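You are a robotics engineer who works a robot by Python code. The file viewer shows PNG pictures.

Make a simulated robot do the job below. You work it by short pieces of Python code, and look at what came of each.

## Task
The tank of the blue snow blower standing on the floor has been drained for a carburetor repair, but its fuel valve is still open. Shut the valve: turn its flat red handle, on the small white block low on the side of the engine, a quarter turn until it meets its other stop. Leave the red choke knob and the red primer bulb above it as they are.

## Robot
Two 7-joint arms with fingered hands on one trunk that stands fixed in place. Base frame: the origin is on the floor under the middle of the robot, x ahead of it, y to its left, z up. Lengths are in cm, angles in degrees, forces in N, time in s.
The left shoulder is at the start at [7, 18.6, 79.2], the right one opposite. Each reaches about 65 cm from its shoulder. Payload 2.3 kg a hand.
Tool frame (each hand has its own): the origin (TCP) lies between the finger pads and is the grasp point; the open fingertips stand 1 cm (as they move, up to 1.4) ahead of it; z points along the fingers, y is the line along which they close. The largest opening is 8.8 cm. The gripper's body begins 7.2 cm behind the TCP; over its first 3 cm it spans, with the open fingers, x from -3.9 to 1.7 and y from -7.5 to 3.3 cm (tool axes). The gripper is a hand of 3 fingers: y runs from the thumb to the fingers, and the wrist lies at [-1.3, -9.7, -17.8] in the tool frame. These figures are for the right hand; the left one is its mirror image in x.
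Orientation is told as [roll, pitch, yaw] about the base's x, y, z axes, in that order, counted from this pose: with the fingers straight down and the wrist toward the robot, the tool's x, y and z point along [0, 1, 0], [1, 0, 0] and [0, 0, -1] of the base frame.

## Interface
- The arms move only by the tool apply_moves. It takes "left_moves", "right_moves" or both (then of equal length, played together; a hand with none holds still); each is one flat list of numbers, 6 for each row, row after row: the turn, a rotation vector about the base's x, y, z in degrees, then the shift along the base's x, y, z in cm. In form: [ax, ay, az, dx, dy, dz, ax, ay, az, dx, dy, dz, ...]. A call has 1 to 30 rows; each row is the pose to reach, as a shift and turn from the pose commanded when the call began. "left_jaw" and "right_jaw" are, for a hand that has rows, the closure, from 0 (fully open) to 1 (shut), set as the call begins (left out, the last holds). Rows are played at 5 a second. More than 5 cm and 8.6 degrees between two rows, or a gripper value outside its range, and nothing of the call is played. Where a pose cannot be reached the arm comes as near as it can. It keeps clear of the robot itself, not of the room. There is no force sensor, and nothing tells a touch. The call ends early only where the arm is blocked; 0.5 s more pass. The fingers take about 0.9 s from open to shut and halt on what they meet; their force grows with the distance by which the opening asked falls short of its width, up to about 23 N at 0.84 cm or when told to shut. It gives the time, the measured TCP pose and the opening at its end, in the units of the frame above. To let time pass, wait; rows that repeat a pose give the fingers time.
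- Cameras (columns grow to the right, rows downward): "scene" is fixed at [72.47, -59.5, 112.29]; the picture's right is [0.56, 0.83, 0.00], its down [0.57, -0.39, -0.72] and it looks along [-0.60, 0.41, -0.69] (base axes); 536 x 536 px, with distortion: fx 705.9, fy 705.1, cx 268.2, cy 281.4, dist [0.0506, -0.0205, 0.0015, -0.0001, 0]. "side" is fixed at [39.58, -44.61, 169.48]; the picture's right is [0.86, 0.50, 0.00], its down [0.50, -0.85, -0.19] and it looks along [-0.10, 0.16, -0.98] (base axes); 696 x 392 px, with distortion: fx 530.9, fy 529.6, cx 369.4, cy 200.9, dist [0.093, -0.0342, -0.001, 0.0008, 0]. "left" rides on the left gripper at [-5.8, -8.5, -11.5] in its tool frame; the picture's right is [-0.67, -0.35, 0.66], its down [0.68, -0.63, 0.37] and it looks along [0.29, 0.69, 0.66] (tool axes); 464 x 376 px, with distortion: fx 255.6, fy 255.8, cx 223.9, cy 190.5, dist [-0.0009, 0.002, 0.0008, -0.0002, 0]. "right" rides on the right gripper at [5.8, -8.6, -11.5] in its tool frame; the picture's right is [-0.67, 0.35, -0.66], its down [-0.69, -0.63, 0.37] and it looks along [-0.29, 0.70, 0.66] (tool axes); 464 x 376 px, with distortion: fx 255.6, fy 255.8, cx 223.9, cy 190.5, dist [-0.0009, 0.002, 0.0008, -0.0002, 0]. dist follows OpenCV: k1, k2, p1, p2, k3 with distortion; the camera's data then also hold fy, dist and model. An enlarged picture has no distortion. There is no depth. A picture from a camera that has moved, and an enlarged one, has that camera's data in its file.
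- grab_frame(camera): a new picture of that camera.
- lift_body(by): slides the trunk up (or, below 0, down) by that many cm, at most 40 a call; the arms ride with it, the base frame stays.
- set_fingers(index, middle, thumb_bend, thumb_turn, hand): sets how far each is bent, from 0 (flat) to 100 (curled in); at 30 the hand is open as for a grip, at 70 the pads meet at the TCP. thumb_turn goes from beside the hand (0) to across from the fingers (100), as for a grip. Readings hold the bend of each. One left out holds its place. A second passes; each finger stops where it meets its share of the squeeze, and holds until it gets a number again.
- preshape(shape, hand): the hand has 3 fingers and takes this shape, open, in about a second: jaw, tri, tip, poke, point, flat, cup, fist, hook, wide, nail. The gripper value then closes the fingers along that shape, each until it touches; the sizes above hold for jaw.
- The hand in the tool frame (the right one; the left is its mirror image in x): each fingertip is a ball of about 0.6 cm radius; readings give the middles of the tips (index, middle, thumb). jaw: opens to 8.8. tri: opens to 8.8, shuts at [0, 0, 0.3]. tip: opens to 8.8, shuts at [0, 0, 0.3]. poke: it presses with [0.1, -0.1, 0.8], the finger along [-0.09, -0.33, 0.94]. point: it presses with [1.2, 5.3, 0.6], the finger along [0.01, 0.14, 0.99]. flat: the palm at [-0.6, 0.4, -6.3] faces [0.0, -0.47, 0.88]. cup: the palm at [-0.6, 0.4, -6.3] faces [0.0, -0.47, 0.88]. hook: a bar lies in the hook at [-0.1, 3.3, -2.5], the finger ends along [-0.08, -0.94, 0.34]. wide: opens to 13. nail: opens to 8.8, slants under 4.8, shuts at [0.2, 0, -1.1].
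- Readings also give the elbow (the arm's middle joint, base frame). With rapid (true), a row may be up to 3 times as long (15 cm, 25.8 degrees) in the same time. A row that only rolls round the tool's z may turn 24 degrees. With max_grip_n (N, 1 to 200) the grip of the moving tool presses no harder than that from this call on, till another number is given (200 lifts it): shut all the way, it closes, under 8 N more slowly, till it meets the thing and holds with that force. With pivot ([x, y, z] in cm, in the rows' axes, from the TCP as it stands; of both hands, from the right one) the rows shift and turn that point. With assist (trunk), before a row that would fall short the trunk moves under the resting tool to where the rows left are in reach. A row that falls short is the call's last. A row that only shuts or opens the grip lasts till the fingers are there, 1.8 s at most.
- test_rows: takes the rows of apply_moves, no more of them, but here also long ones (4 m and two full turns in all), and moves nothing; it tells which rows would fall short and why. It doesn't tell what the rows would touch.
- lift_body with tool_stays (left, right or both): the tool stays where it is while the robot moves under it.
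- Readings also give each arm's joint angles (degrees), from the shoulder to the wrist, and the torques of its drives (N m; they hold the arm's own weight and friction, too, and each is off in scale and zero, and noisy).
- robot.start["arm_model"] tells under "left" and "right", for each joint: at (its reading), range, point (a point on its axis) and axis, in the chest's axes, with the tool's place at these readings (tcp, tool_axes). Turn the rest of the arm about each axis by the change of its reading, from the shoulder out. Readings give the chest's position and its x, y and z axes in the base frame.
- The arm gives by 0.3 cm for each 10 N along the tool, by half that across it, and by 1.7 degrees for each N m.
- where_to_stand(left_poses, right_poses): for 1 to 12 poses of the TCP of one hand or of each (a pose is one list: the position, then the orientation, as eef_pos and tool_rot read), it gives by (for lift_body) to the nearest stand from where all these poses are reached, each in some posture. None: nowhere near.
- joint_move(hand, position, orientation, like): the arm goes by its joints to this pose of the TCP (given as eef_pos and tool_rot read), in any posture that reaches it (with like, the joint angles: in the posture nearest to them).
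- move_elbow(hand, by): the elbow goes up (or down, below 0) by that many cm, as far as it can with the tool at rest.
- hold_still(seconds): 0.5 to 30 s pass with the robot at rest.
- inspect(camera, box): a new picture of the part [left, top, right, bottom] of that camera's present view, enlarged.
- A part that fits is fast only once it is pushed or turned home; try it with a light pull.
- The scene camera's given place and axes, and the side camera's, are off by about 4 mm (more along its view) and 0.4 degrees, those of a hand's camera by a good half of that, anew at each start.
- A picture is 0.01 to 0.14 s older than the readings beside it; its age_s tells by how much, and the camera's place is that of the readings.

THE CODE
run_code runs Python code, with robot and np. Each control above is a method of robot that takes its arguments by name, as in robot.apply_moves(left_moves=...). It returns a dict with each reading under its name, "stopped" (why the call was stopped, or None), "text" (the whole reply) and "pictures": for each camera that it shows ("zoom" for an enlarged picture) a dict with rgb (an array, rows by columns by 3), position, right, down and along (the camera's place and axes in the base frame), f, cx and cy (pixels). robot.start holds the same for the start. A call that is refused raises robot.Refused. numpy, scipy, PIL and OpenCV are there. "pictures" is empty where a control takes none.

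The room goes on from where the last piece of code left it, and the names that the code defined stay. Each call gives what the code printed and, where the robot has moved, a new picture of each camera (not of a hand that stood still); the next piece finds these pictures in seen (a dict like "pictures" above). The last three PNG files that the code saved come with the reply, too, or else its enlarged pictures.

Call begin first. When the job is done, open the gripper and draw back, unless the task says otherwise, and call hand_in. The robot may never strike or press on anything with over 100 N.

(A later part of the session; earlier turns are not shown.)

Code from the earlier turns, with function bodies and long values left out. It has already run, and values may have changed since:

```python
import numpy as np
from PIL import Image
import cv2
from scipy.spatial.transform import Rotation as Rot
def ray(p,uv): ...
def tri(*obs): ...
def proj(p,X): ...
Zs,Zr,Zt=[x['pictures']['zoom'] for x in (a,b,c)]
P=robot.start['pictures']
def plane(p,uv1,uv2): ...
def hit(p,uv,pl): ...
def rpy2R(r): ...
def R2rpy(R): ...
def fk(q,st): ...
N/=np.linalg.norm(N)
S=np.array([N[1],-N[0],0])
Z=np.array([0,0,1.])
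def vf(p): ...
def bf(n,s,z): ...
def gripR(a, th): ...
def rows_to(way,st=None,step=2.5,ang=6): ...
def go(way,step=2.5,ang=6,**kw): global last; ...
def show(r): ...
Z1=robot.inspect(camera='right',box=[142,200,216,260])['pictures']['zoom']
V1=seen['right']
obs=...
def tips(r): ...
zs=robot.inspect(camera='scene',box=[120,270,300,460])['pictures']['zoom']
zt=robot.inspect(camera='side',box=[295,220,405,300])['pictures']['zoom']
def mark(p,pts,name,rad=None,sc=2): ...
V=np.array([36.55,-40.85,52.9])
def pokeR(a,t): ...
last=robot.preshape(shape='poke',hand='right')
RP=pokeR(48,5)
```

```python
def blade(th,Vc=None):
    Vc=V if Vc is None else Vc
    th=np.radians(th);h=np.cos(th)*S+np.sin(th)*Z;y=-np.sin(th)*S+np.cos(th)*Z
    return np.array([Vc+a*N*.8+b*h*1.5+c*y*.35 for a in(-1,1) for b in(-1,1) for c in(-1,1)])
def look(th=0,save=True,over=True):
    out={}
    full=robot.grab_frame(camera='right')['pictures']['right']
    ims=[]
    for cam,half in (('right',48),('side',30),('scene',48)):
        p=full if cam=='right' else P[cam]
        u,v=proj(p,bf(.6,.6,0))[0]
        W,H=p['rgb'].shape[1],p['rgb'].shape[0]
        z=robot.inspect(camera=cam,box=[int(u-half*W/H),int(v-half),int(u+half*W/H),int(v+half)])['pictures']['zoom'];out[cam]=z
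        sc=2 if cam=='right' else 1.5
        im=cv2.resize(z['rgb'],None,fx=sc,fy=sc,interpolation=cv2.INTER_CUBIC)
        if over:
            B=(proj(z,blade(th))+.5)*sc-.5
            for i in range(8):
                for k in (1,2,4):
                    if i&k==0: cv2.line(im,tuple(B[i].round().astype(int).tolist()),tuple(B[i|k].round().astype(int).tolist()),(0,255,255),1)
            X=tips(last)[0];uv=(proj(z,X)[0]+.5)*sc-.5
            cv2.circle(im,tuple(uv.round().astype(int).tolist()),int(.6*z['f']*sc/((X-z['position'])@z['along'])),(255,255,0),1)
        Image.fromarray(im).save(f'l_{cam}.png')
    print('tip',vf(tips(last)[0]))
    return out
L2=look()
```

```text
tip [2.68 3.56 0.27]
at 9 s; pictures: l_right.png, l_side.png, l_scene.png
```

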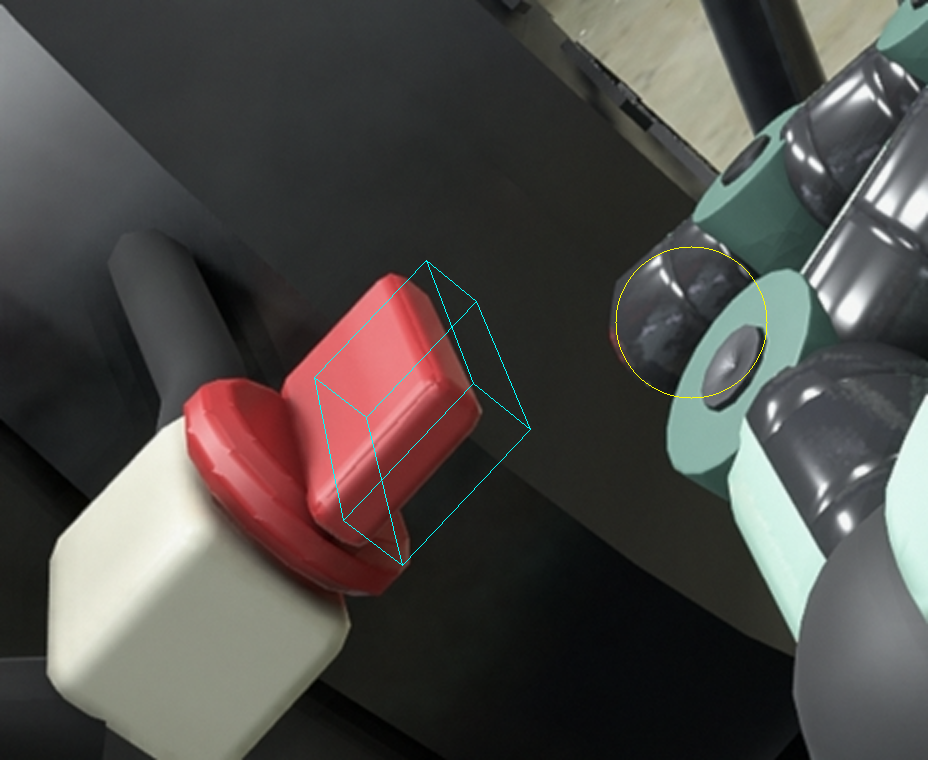

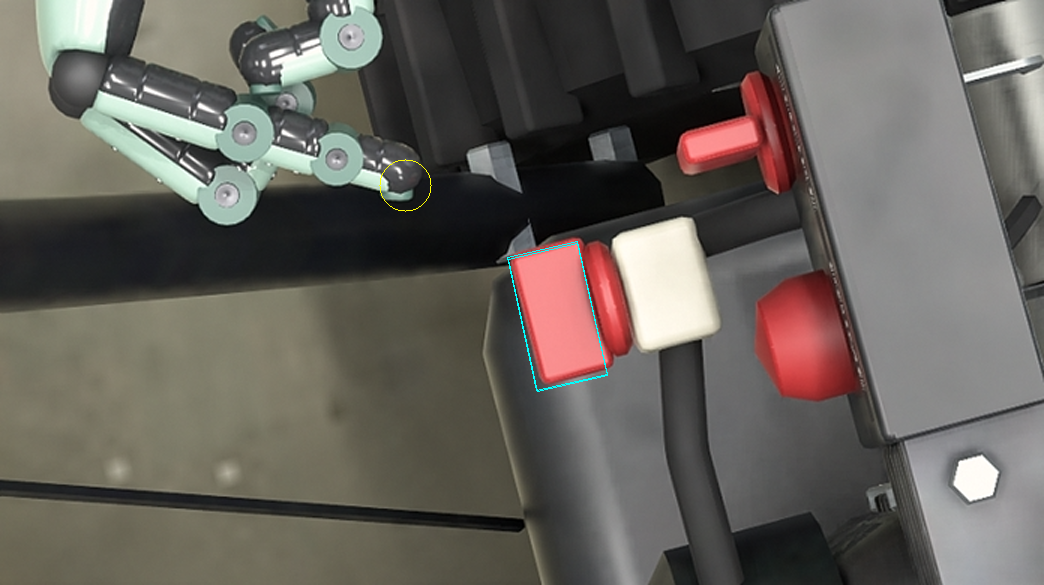

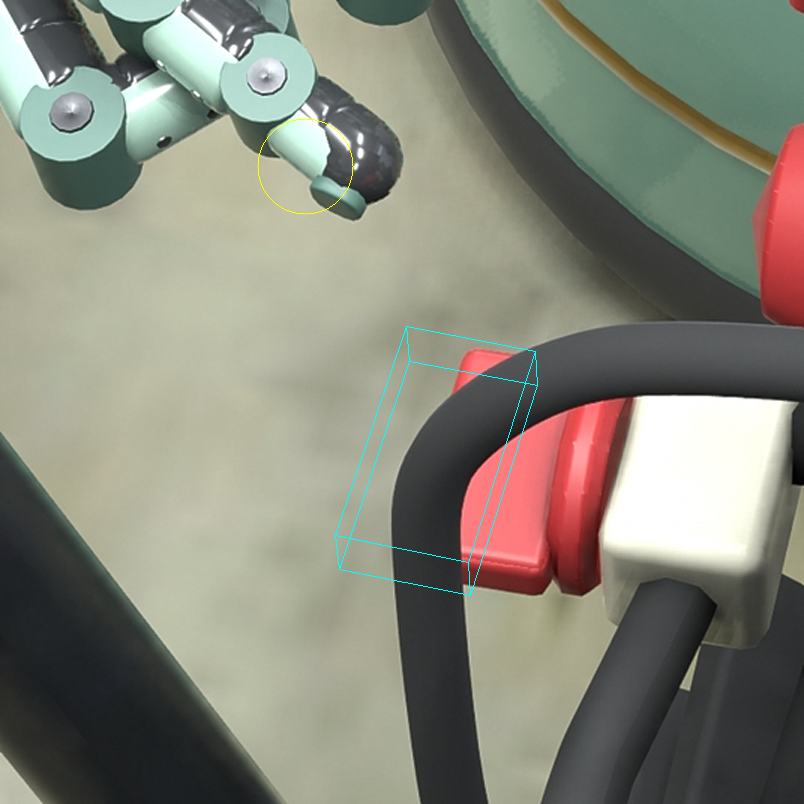

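```python
V=V-0.2*N-0.15*S+0.2*Z
def tipv(): return vf(tips(last)[0])
def shift(pts,step=0.6,frm=None):
    """pts: valve-frame tip targets; frm: tip place that the present command stands for"""
    global last
    p0=np.array(tipv() if frm is None else frm,float);pp=p0;rows=[]
    for p in pts:
        p=np.array(p,float);k=int(max(1,np.ceil(np.linalg.norm(p-pp)/step)))
        for i in range(1,k+1):
            d=pp+(p-pp)*i/k-p0;rows+=[0,0,0]+list(d[0]*N+d[1]*S+d[2]*Z)
        pp=p
    last=robot.apply_moves(right_moves=[float(round(x,3)) for x in rows]);show(last);print('tip',tipv())
shift([(2.2,1.6,-1.5)],step=1)
shift([(0.35,1.1,-1.45)],step=.5)
L3=look()
```

```text
t 10.4 stopped None tcp [33.61, -41.03, 51.36] [ 2.48  2.02 -1.74] rot [86.6, 3.7, -95.4] w 0.0
 q [156.4, 121.1, -32.2, 103.1, -58.0, 78.3, 39.9] tau [0.85, -4.03, 1.41, 1.19, -0.35, 0.35, -0.04] chest [0.26, -0.31, 79.23]
 elbow [22.15 24.89 13.49] wrist [ 7.16 21.85 -1.26] bend [71.0, 93.0, 100.0, 100.0] tips [[0.24, 0.08, 0.31], [-0.75, -0.31, -4.08], [0.48, -0.2, -3.38]]
tip [ 2.33  1.72 -1.52]
t 11.7 stopped None tcp [35.54, -40.09, 51.34] [ 0.42  1.39 -1.76] rot [86.6, 3.7, -95.4] w 0.0
 q [159.1, 126.0, -29.1, 102.3, -58.8, 74.8, 34.0] tau [1.58, -3.63, 1.63, 1.36, -0.4, 0.25, -0.04] chest [0.27, -0.29, 79.21]
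 elbow [21.29 25.62 11.92] wrist [ 5.12 21.32 -1.18] bend [71.0, 93.0, 100.0, 100.0] tips [[0.24, 0.08, 0.31], [-0.75, -0.31, -4.08], [0.48, -0.2, -3.38]]
tip [ 0.28  1.09 -1.54]
tip [ 0.28  1.09 -1.54]
at 12 s; pictures: scene, right, side, l_right.png, l_side.png, l_scene.png
```

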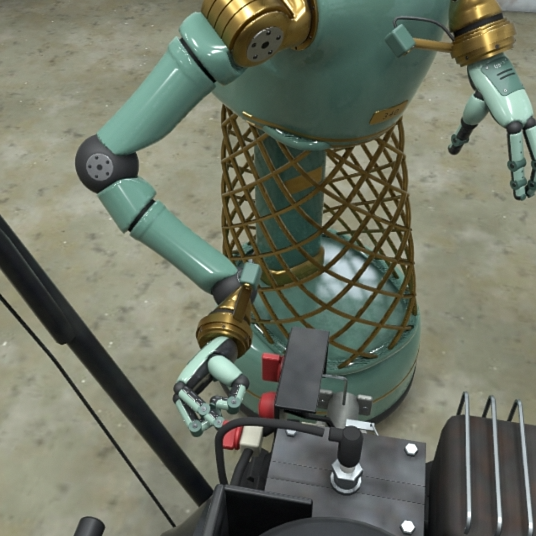

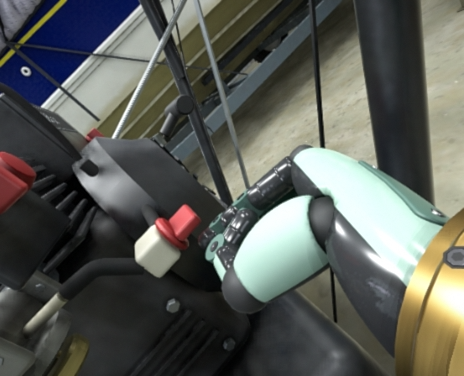

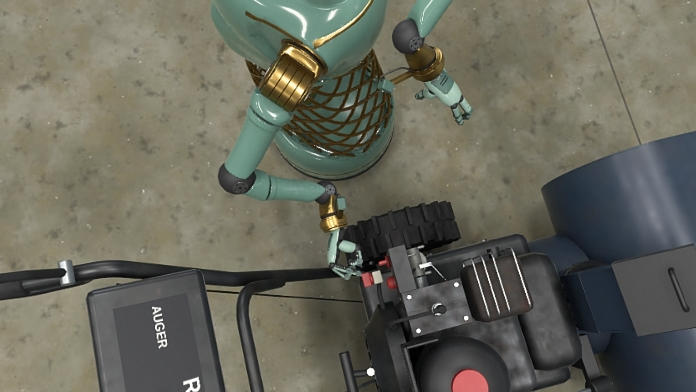

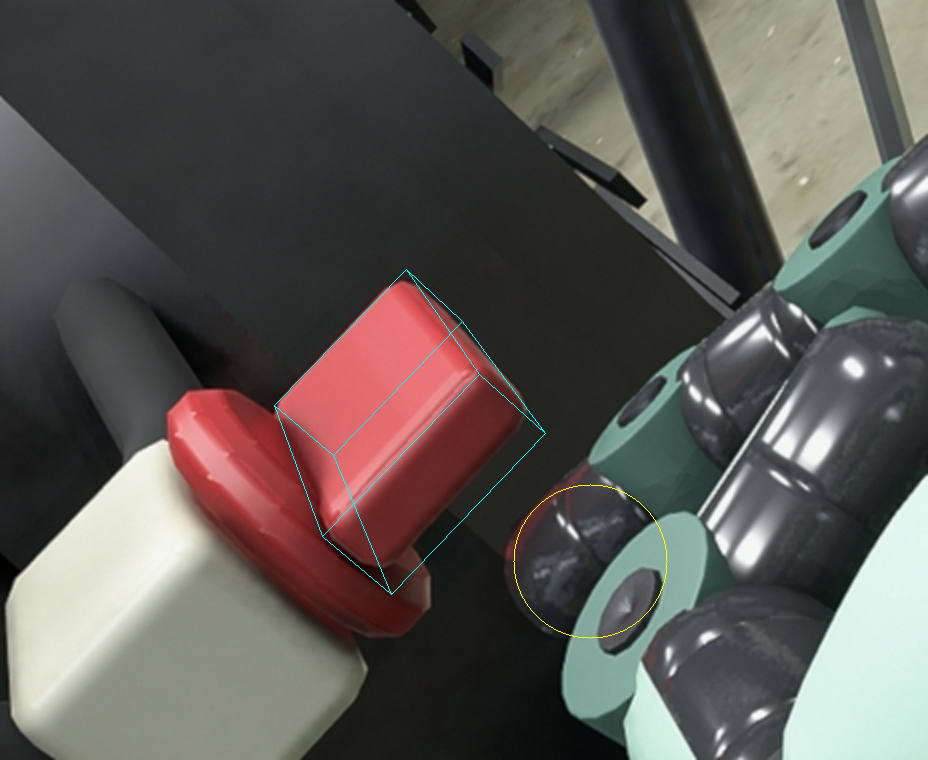

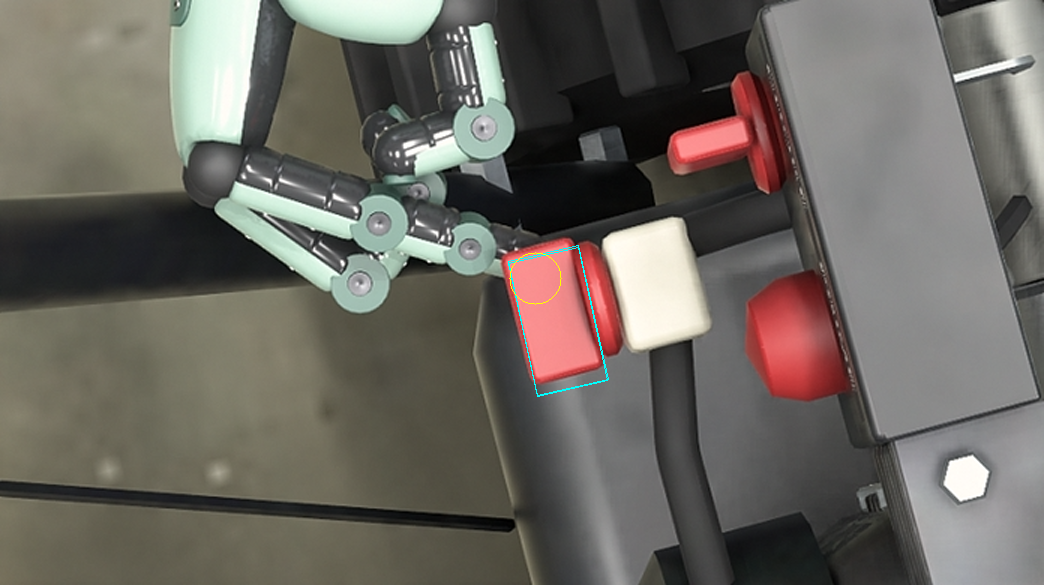

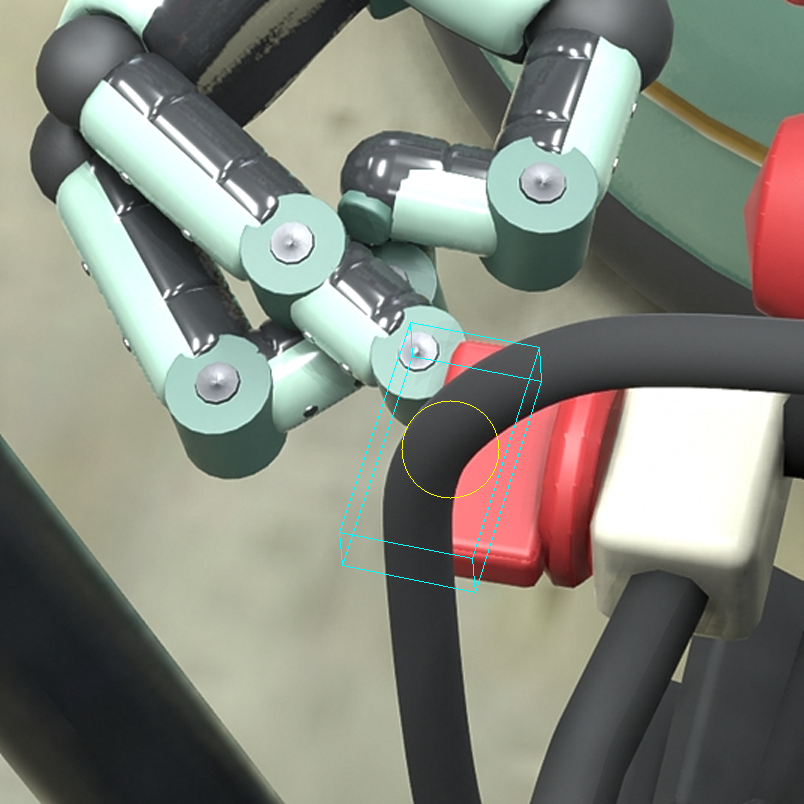

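```python
shift([(0.15,1.05,-1.1),(0.15,1.1,-0.6)],step=.15)
L4=look()
```

```text
t 13.7 stopped None tcp [35.47, -39.98, 52.11] [ 0.4   1.52 -0.99] rot [86.4, 4.0, -95.4] w 0.0
 q [158.1, 124.5, -28.2, 105.1, -57.4, 75.7, 32.7] tau [3.13, -6.01, 4.37, 2.19, -1.68, 1.47, 0.18] chest [0.23, -0.35, 79.21]
 elbow [21.65 25.37 12.38] wrist [ 5.13 21.4  -0.38] bend [70.0, 93.0, 100.0, 100.0] tips [[0.21, 0.17, 0.33], [-0.75, -0.31, -4.08], [0.48, -0.2, -3.38]]
tip [ 0.31  1.15 -0.81]
tip [ 0.31  1.15 -0.81]
at 14 s; pictures: scene, right, side, l_right.png, l_side.png, l_scene.png
```

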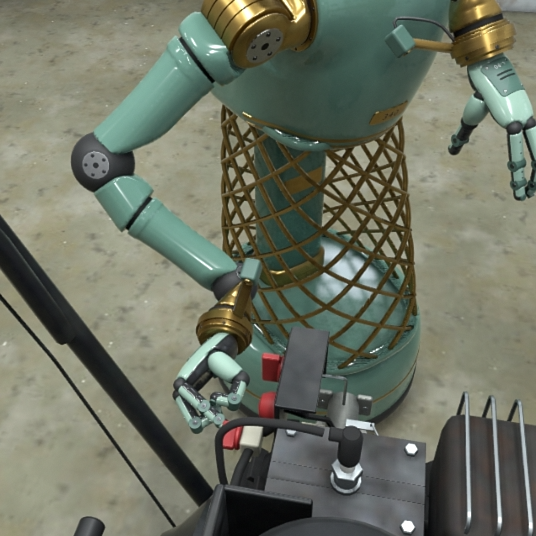

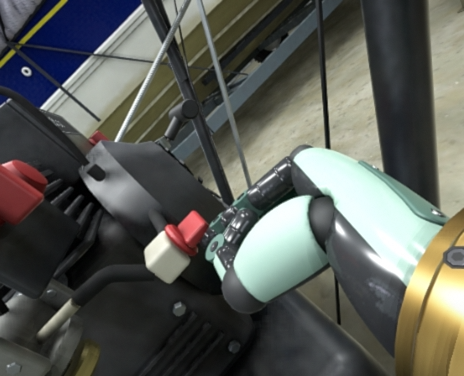

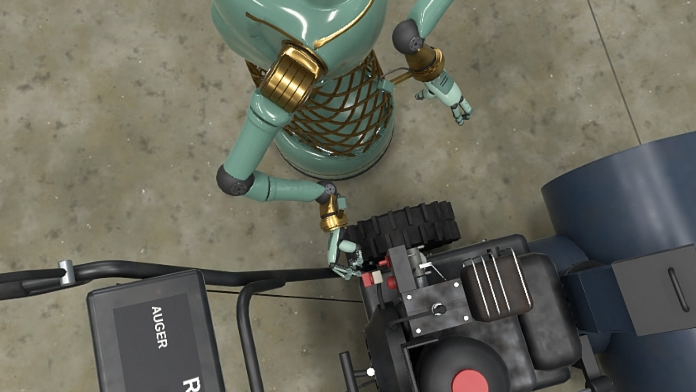

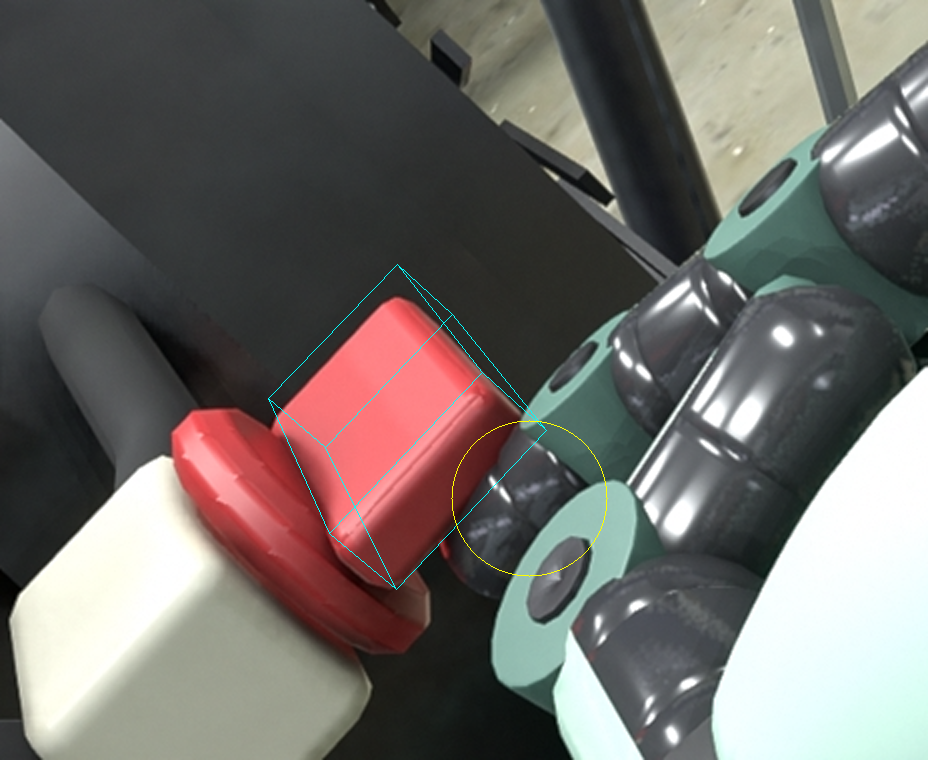

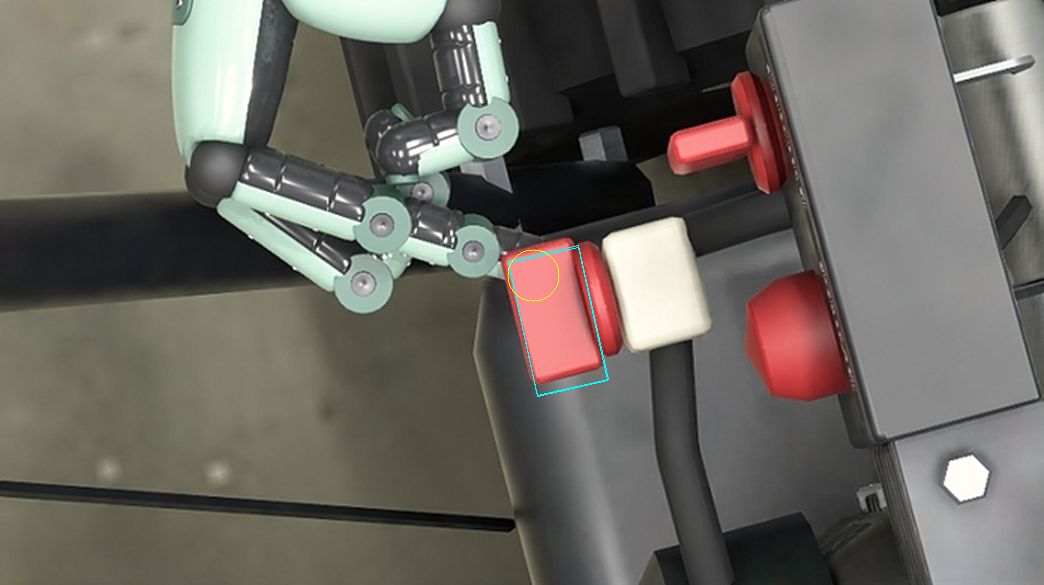

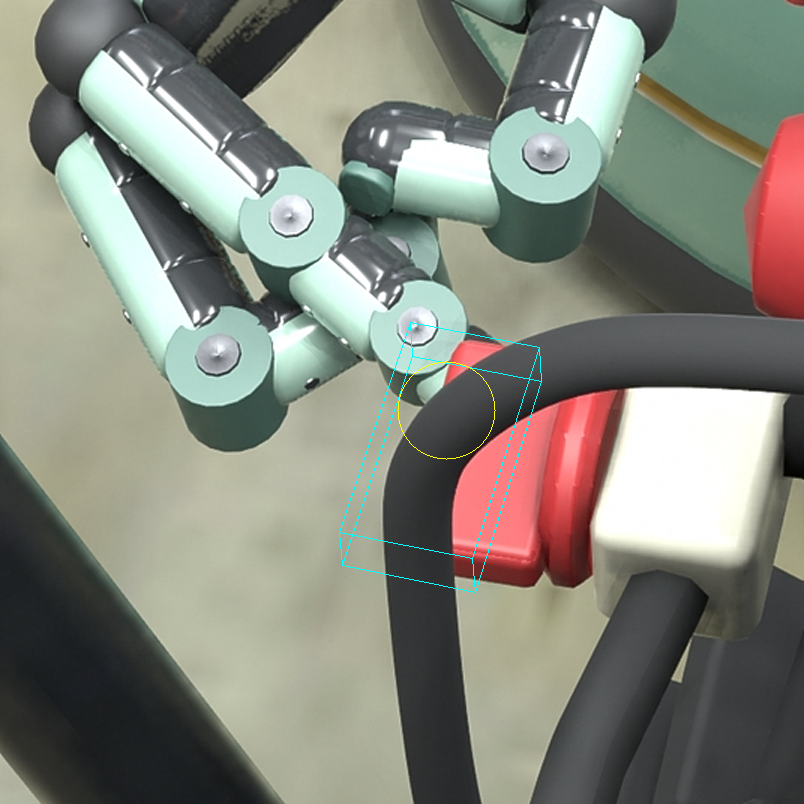

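```python
def jac(r):
    q=np.array(r['right_joint angles']);J=[]
    def tp(q):
        _,p,R=fk(q,r);return p+R@np.array(r['right_fingertips'][0])
    for i in range(7):
        d=np.zeros(7);d[i]=.1;J.append((tp(q+d)-tp(q-d))/np.radians(.2)/100)
    return np.array(J)
def force(r,tau0):
    J=jac(r);dt=np.array(r['right_joint torques'])-tau0
    w=1/np.array([.5,.4,.25,.25,.08,.08,.05])
    F=np.linalg.lstsq(J*w[:,None],dt*w,rcond=None)[0]
    return np.array([F@N,F@S,F@Z]).round(1),(dt-J@F).round(2)
tau0=np.array([1.2,-3.85,1.5,1.28,-0.38,0.3,-0.04])
print(force(last,tau0))
shift([(0.4,1.2,-1.4),(1.2,2.8,-1.2),(1.2,2.8,1.5),(0.15,1.05,1.55)],step=.5,frm=(0.15,1.1,-0.6))
print(force(last,tau0))
L5=look()
```

```text
(array([ 1.1, -0.9,  8.8]), array([-0.54, -0.22,  0.11,  0.08, -0.01,  0.01, -0.06]))
t 17.4 stopped None tcp [35.59, -39.97, 54.58] [0.3  1.45 1.48] rot [86.6, 3.7, -95.4] w 0.0
 q [155.5, 120.3, -25.3, 111.6, -53.6, 77.9, 30.0] tau [0.65, -3.54, 1.74, 1.32, -0.48, 0.25, -0.01] chest [0.13, -0.16, 79.13]
 elbow [22.27 24.78 13.83] wrist [ 5.02 21.43  1.87] bend [71.0, 93.0, 100.0, 100.0] tips [[0.21, 0.02, 0.29], [-0.75, -0.31, -4.08], [0.48, -0.28, -3.5]]
tip [0.13 1.2  1.67]
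(array([-0.2,  0.3,  0.3]), array([-0.64,  0.34,  0.21, -0.09, -0.02, -0.03,  0.02]))
tip [0.13 1.2  1.67]
at 17 s; pictures: scene, right, side, l_right.png, l_side.png, l_scene.png
```

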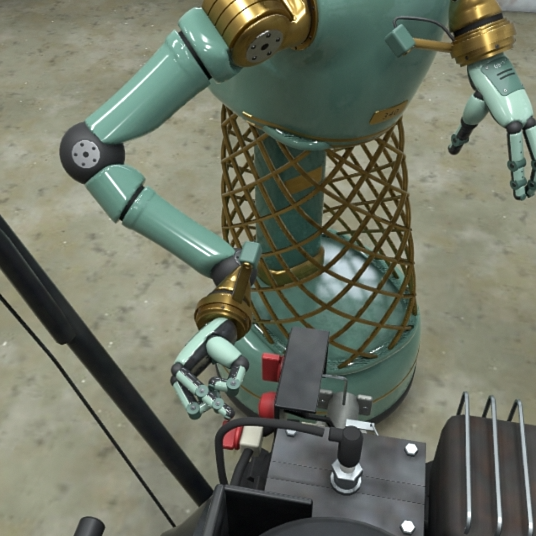

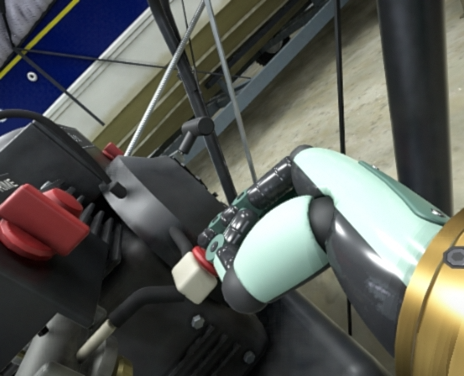

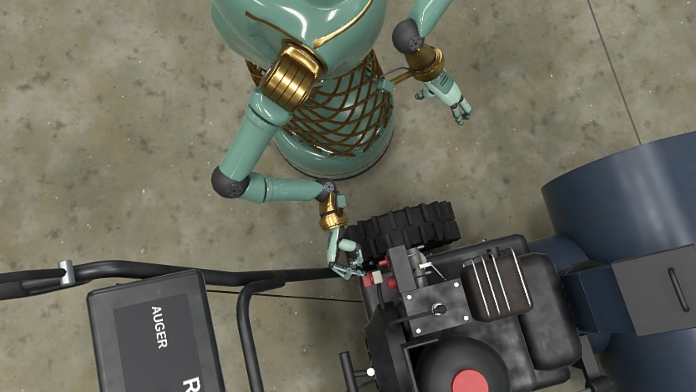

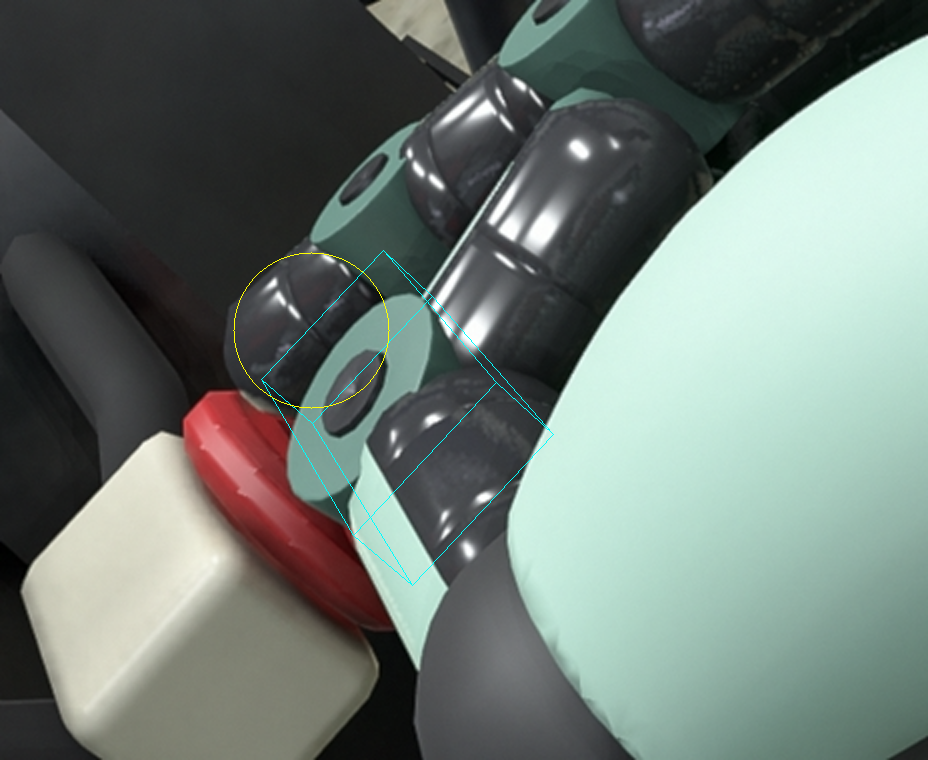

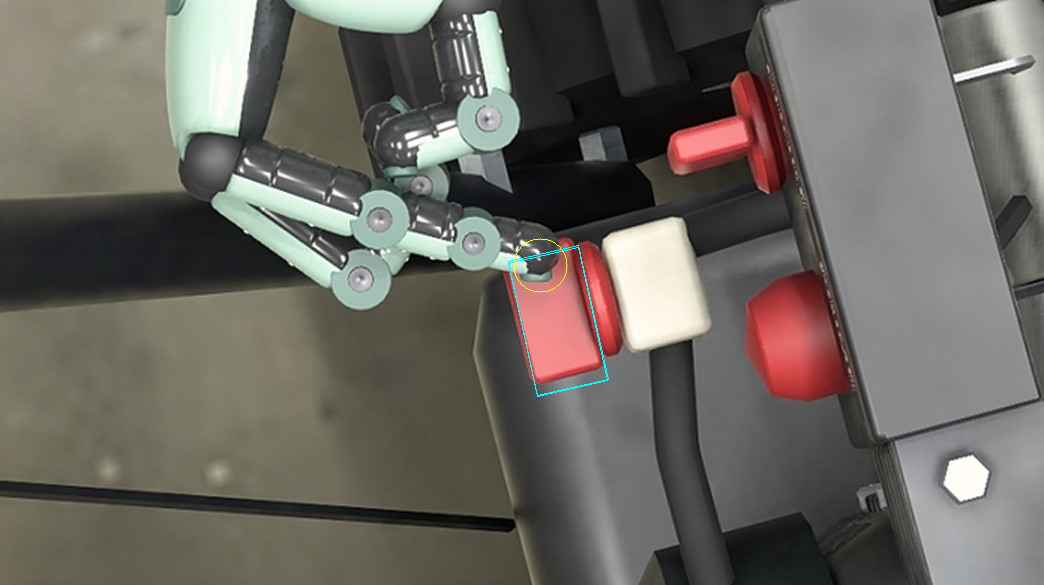

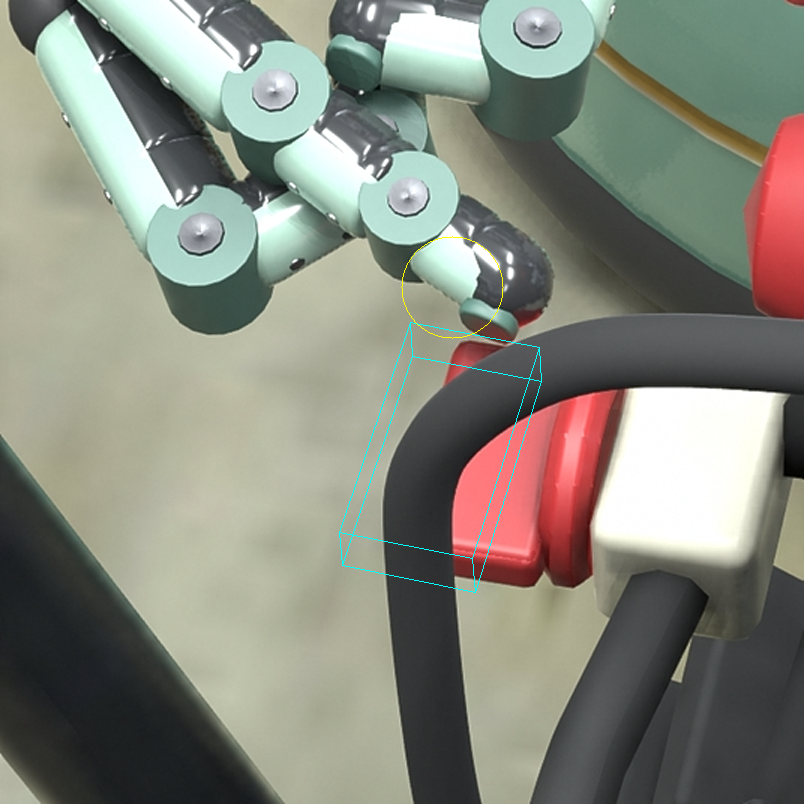

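```python
tau0=np.array([0.8,-3.7,1.65,1.3,-0.44,0.27,-0.03])
cmd=np.array([0.13,1.2,1.67])
def step(p,quiet=True):
    global last,cmd
    p=np.array(p,float);d=p-cmd;k=int(max(1,np.ceil(np.linalg.norm(d)/.3)));rows=[]
    for i in range(1,k+1):
        e=d*i/k;rows+=[0,0,0]+[float(round(x,3)) for x in e[0]*N+e[1]*S+e[2]*Z]
    last=robot.apply_moves(right_moves=rows);cmd=p
    F,res=force(last,tau0)
    print('cmd',p.round(2),'tip',tipv(),'F',F,'bend',last['right_bend'][0],last['stopped'])
    return F
for z in (1.2,1.0,0.85,0.7,0.55,0.4):
    F=step((0.1,1.0,z))
    if np.linalg.norm(F)>8: break
L6=look()
```

```text
cmd [0.1 1.  1.2] tip [0.16 1.11 1.06] F [ 0.1 -0.2  0.1] bend 71.0 None
cmd [0.1 1.  1. ] tip [0.03 0.89 0.86] F [-0.1  0.   0.1] bend 71.0 None
cmd [0.1  1.   0.85] tip [0.23 1.03 0.8 ] F [-0.3 -0.7 -0.2] bend 71.0 None
cmd [0.1 1.  0.7] tip [-0.    1.08  0.56] F [-0.8 -1.2 -3.1] bend 71.0 None
cmd [0.1  1.   0.55] tip [0.02 1.08 0.53] F [-0.8 -0.  -5.2] bend 71.0 None
cmd [0.1 1.  0.4] tip [0.16 1.08 0.67] F [-1.9 -2.3 -6.3] bend 72.0 None
tip [0.16 1.08 0.67]
at 21 s; pictures: scene, right, side, l_right.png, l_side.png, l_scene.png
```

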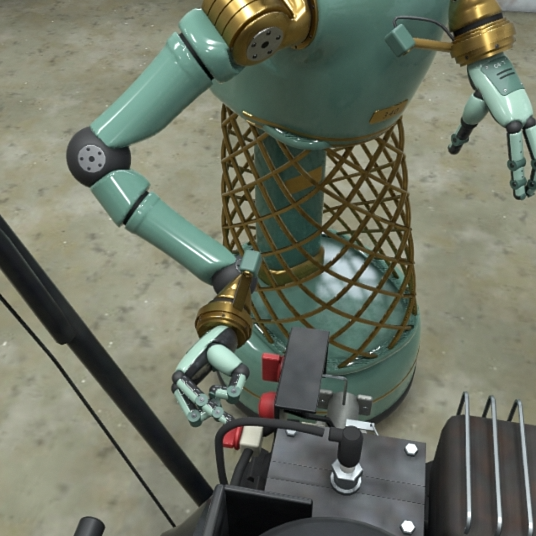

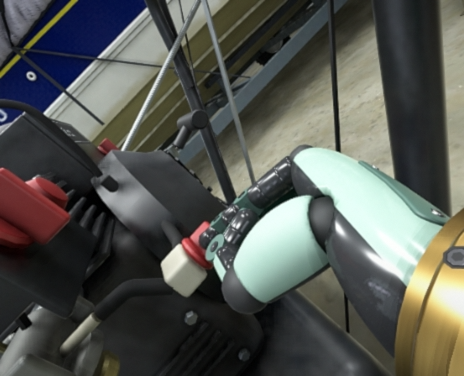

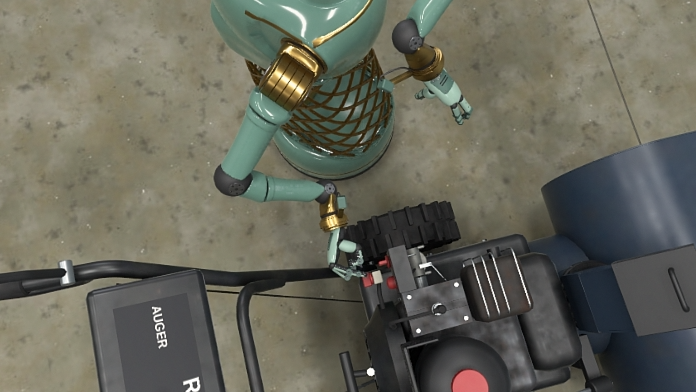

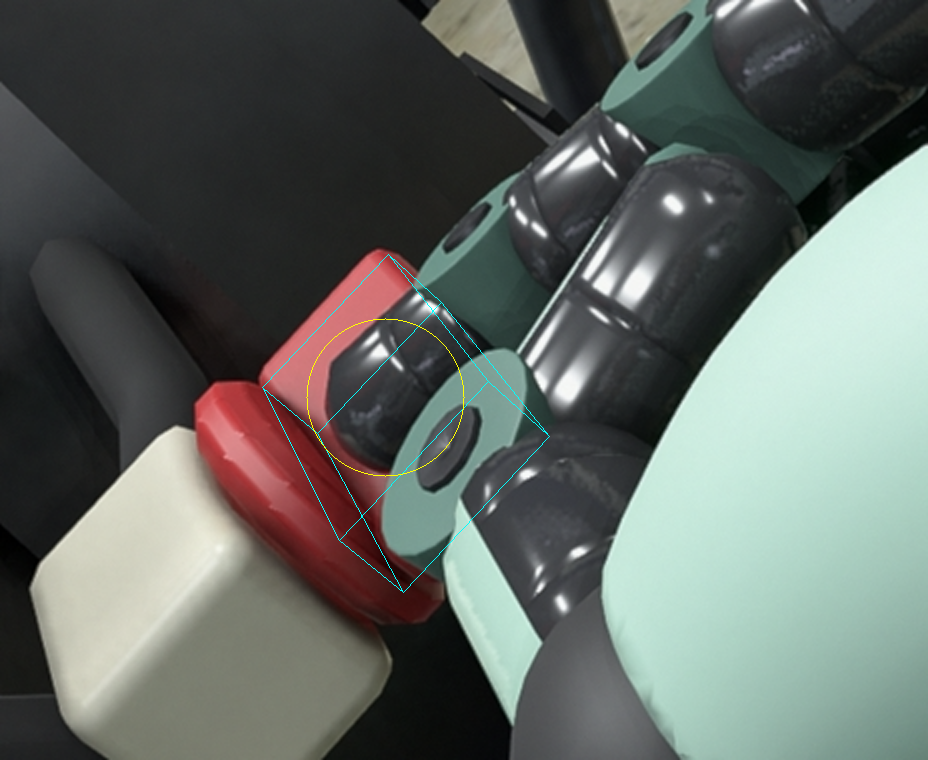

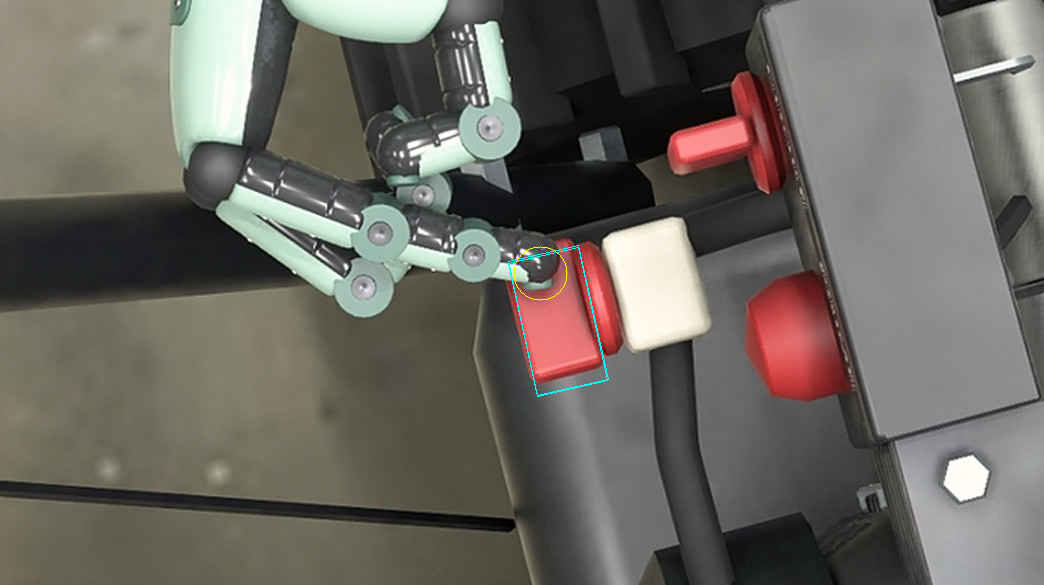

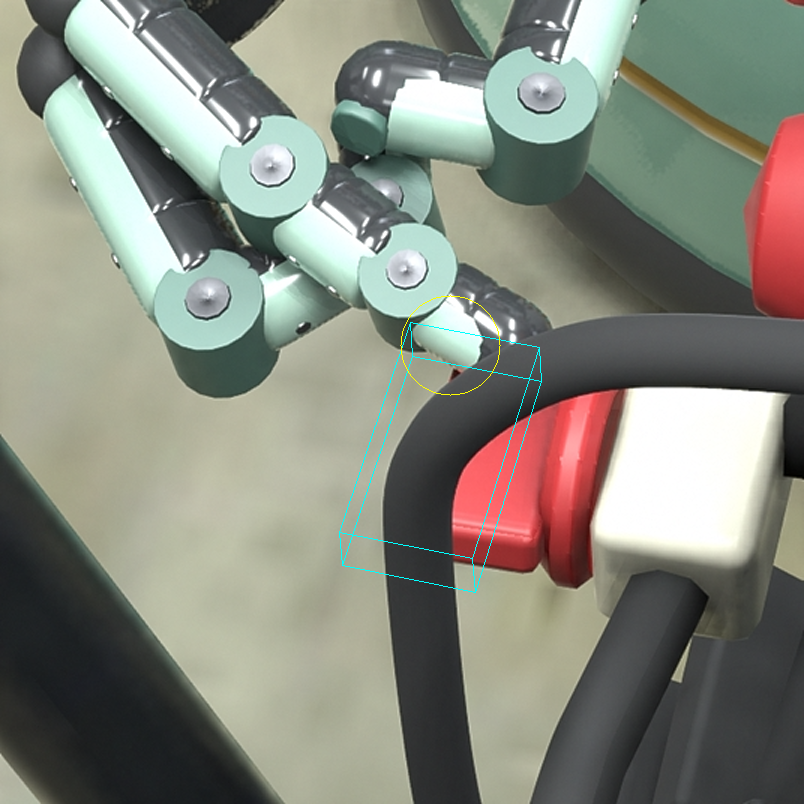

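```python
def arc(ph,r=0.95,y=0.62,n=0.1):
    a=np.radians(ph);return (n,r*np.cos(a)+y*np.sin(a),-r*np.sin(a)+y*np.cos(a))
for ph in (20,29,38,47,56):
    F=step(arc(ph))
    if np.linalg.norm(F)>13: break
L7=look(th=-ph)
```

```text
cmd [0.1  1.1  0.26] tip [-0.03  1.13  0.43] F [ 0.2 -1.  -4.1] bend 71.0 None
cmd [0.1  1.13 0.08] tip [0.05 1.21 0.15] F [-0.6 -3.5 -4.4] bend 71.0 None
cmd [ 0.1   1.13 -0.1 ] tip [0.01 1.27 0.01] F [ 0.1 -2.  -3.1] bend 71.0 None
cmd [ 0.1   1.1  -0.27] tip [ 0.02  1.24 -0.38] F [ 0.8 -2.  -2.1] bend 71.0 None
cmd [ 0.1   1.05 -0.44] tip [ 0.18  1.03 -0.5 ] F [ 1.2 -2.7 -1.2] bend 70.0 None
tip [ 0.18  1.03 -0.5 ]
at 25 s; pictures: scene, right, side, l_right.png, l_side.png, l_scene.png
```

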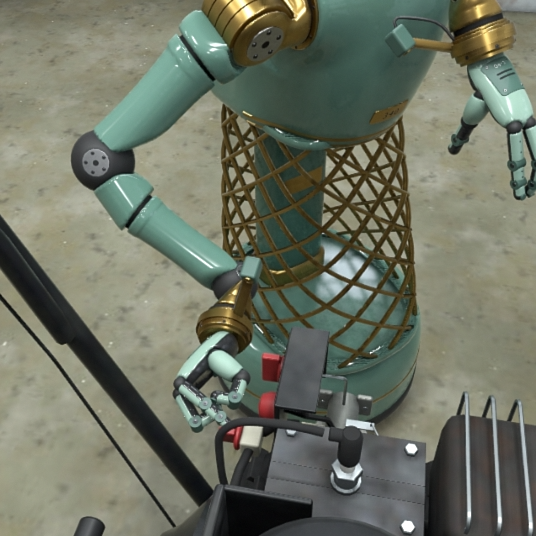

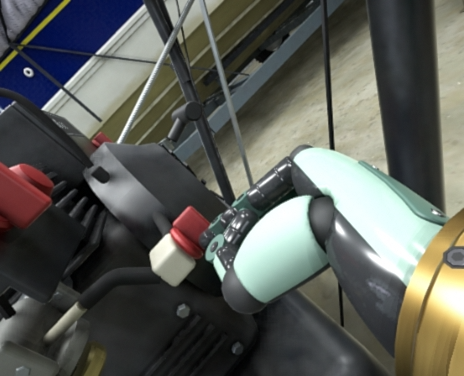

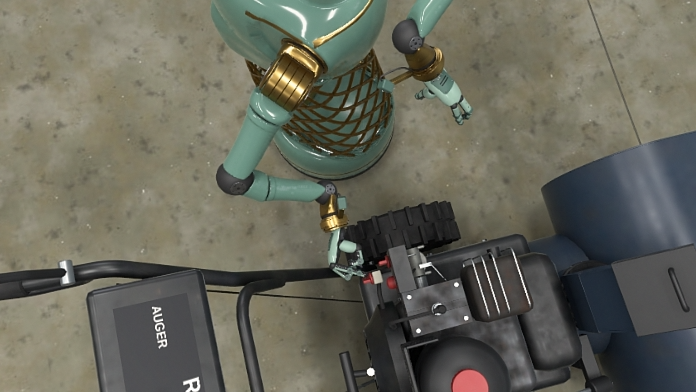

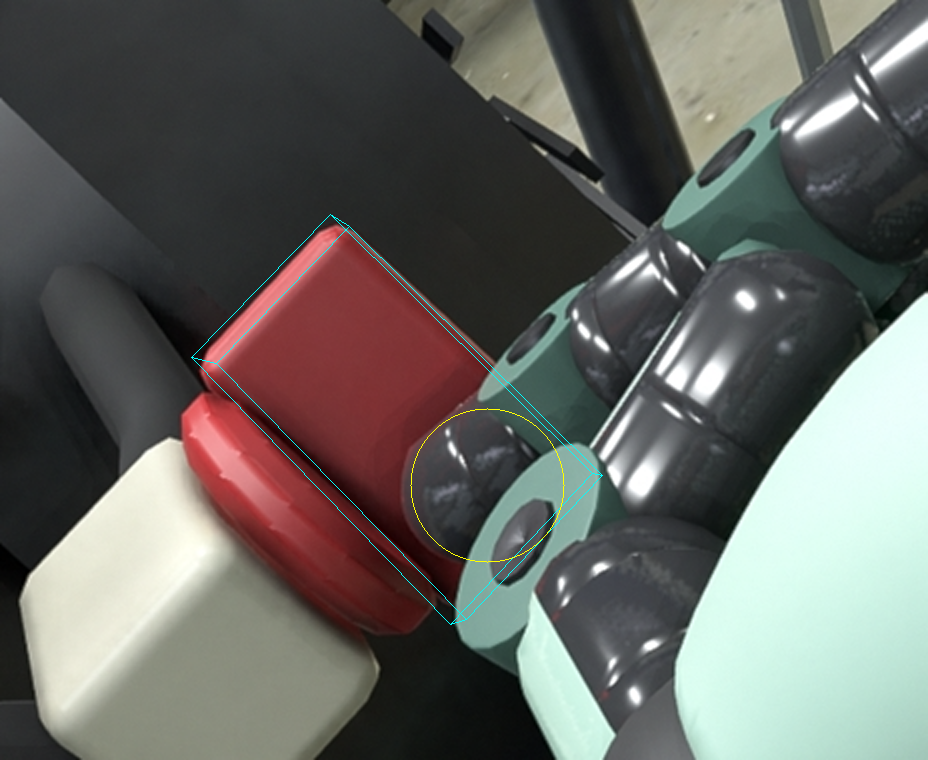

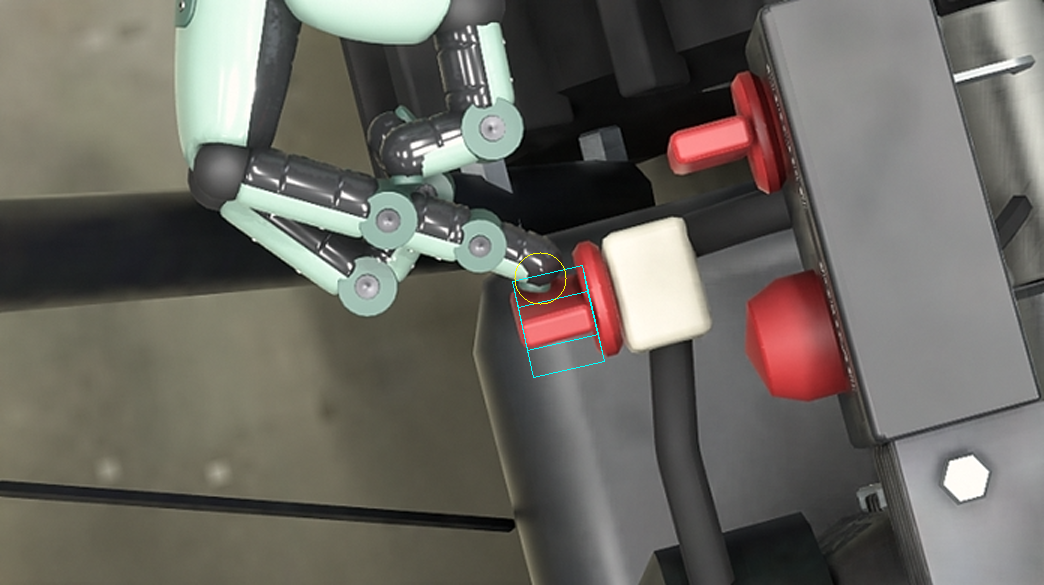

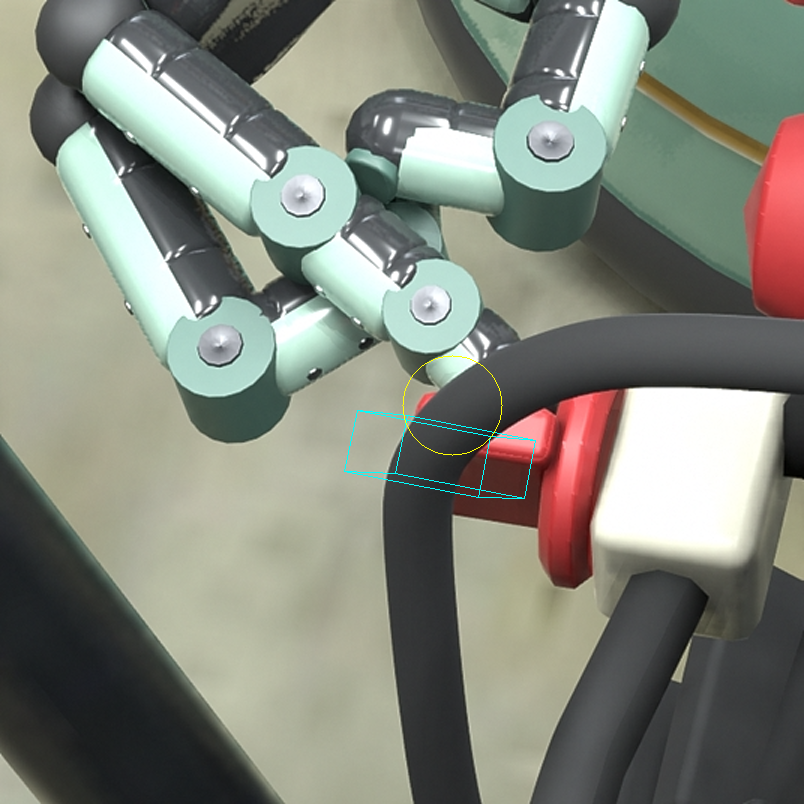

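```python
for p in [(0.1,0.98,-0.62),(0.1,0.88,-0.78),(0.1,0.76,-0.9),(0.1,0.64,-0.97),(0.1,0.52,-1.0),(0.1,0.40,-1.0),(0.1,0.28,-1.0)]:
    F=step(p)
    if np.linalg.norm(F)>7.5: break
L8=look(th=-90)
```

```text
cmd [ 0.1   0.98 -0.62] tip [ 0.1   1.06 -0.73] F [-0.7 -5.5 -2.8] bend 70.0 None
cmd [ 0.1   0.88 -0.78] tip [ 0.29  0.82 -0.94] F [-0.3 -5.2 -1.8] bend 70.0 None
cmd [ 0.1   0.76 -0.9 ] tip [ 0.26  0.92 -1.02] F [-0.4 -6.7 -2.3] bend 71.0 None
cmd [ 0.1   0.64 -0.97] tip [ 0.3   0.92 -1.06] F [-1.5 -7.1 -1.7] bend 71.0 None
cmd [ 0.1   0.52 -1.  ] tip [ 0.35  0.8  -1.06] F [-2.1 -9.2 -1.9] bend 71.0 None
tip [ 0.35  0.8  -1.06]
at 28 s; pictures: scene, right, side, l_right.png, l_side.png, l_scene.png
```

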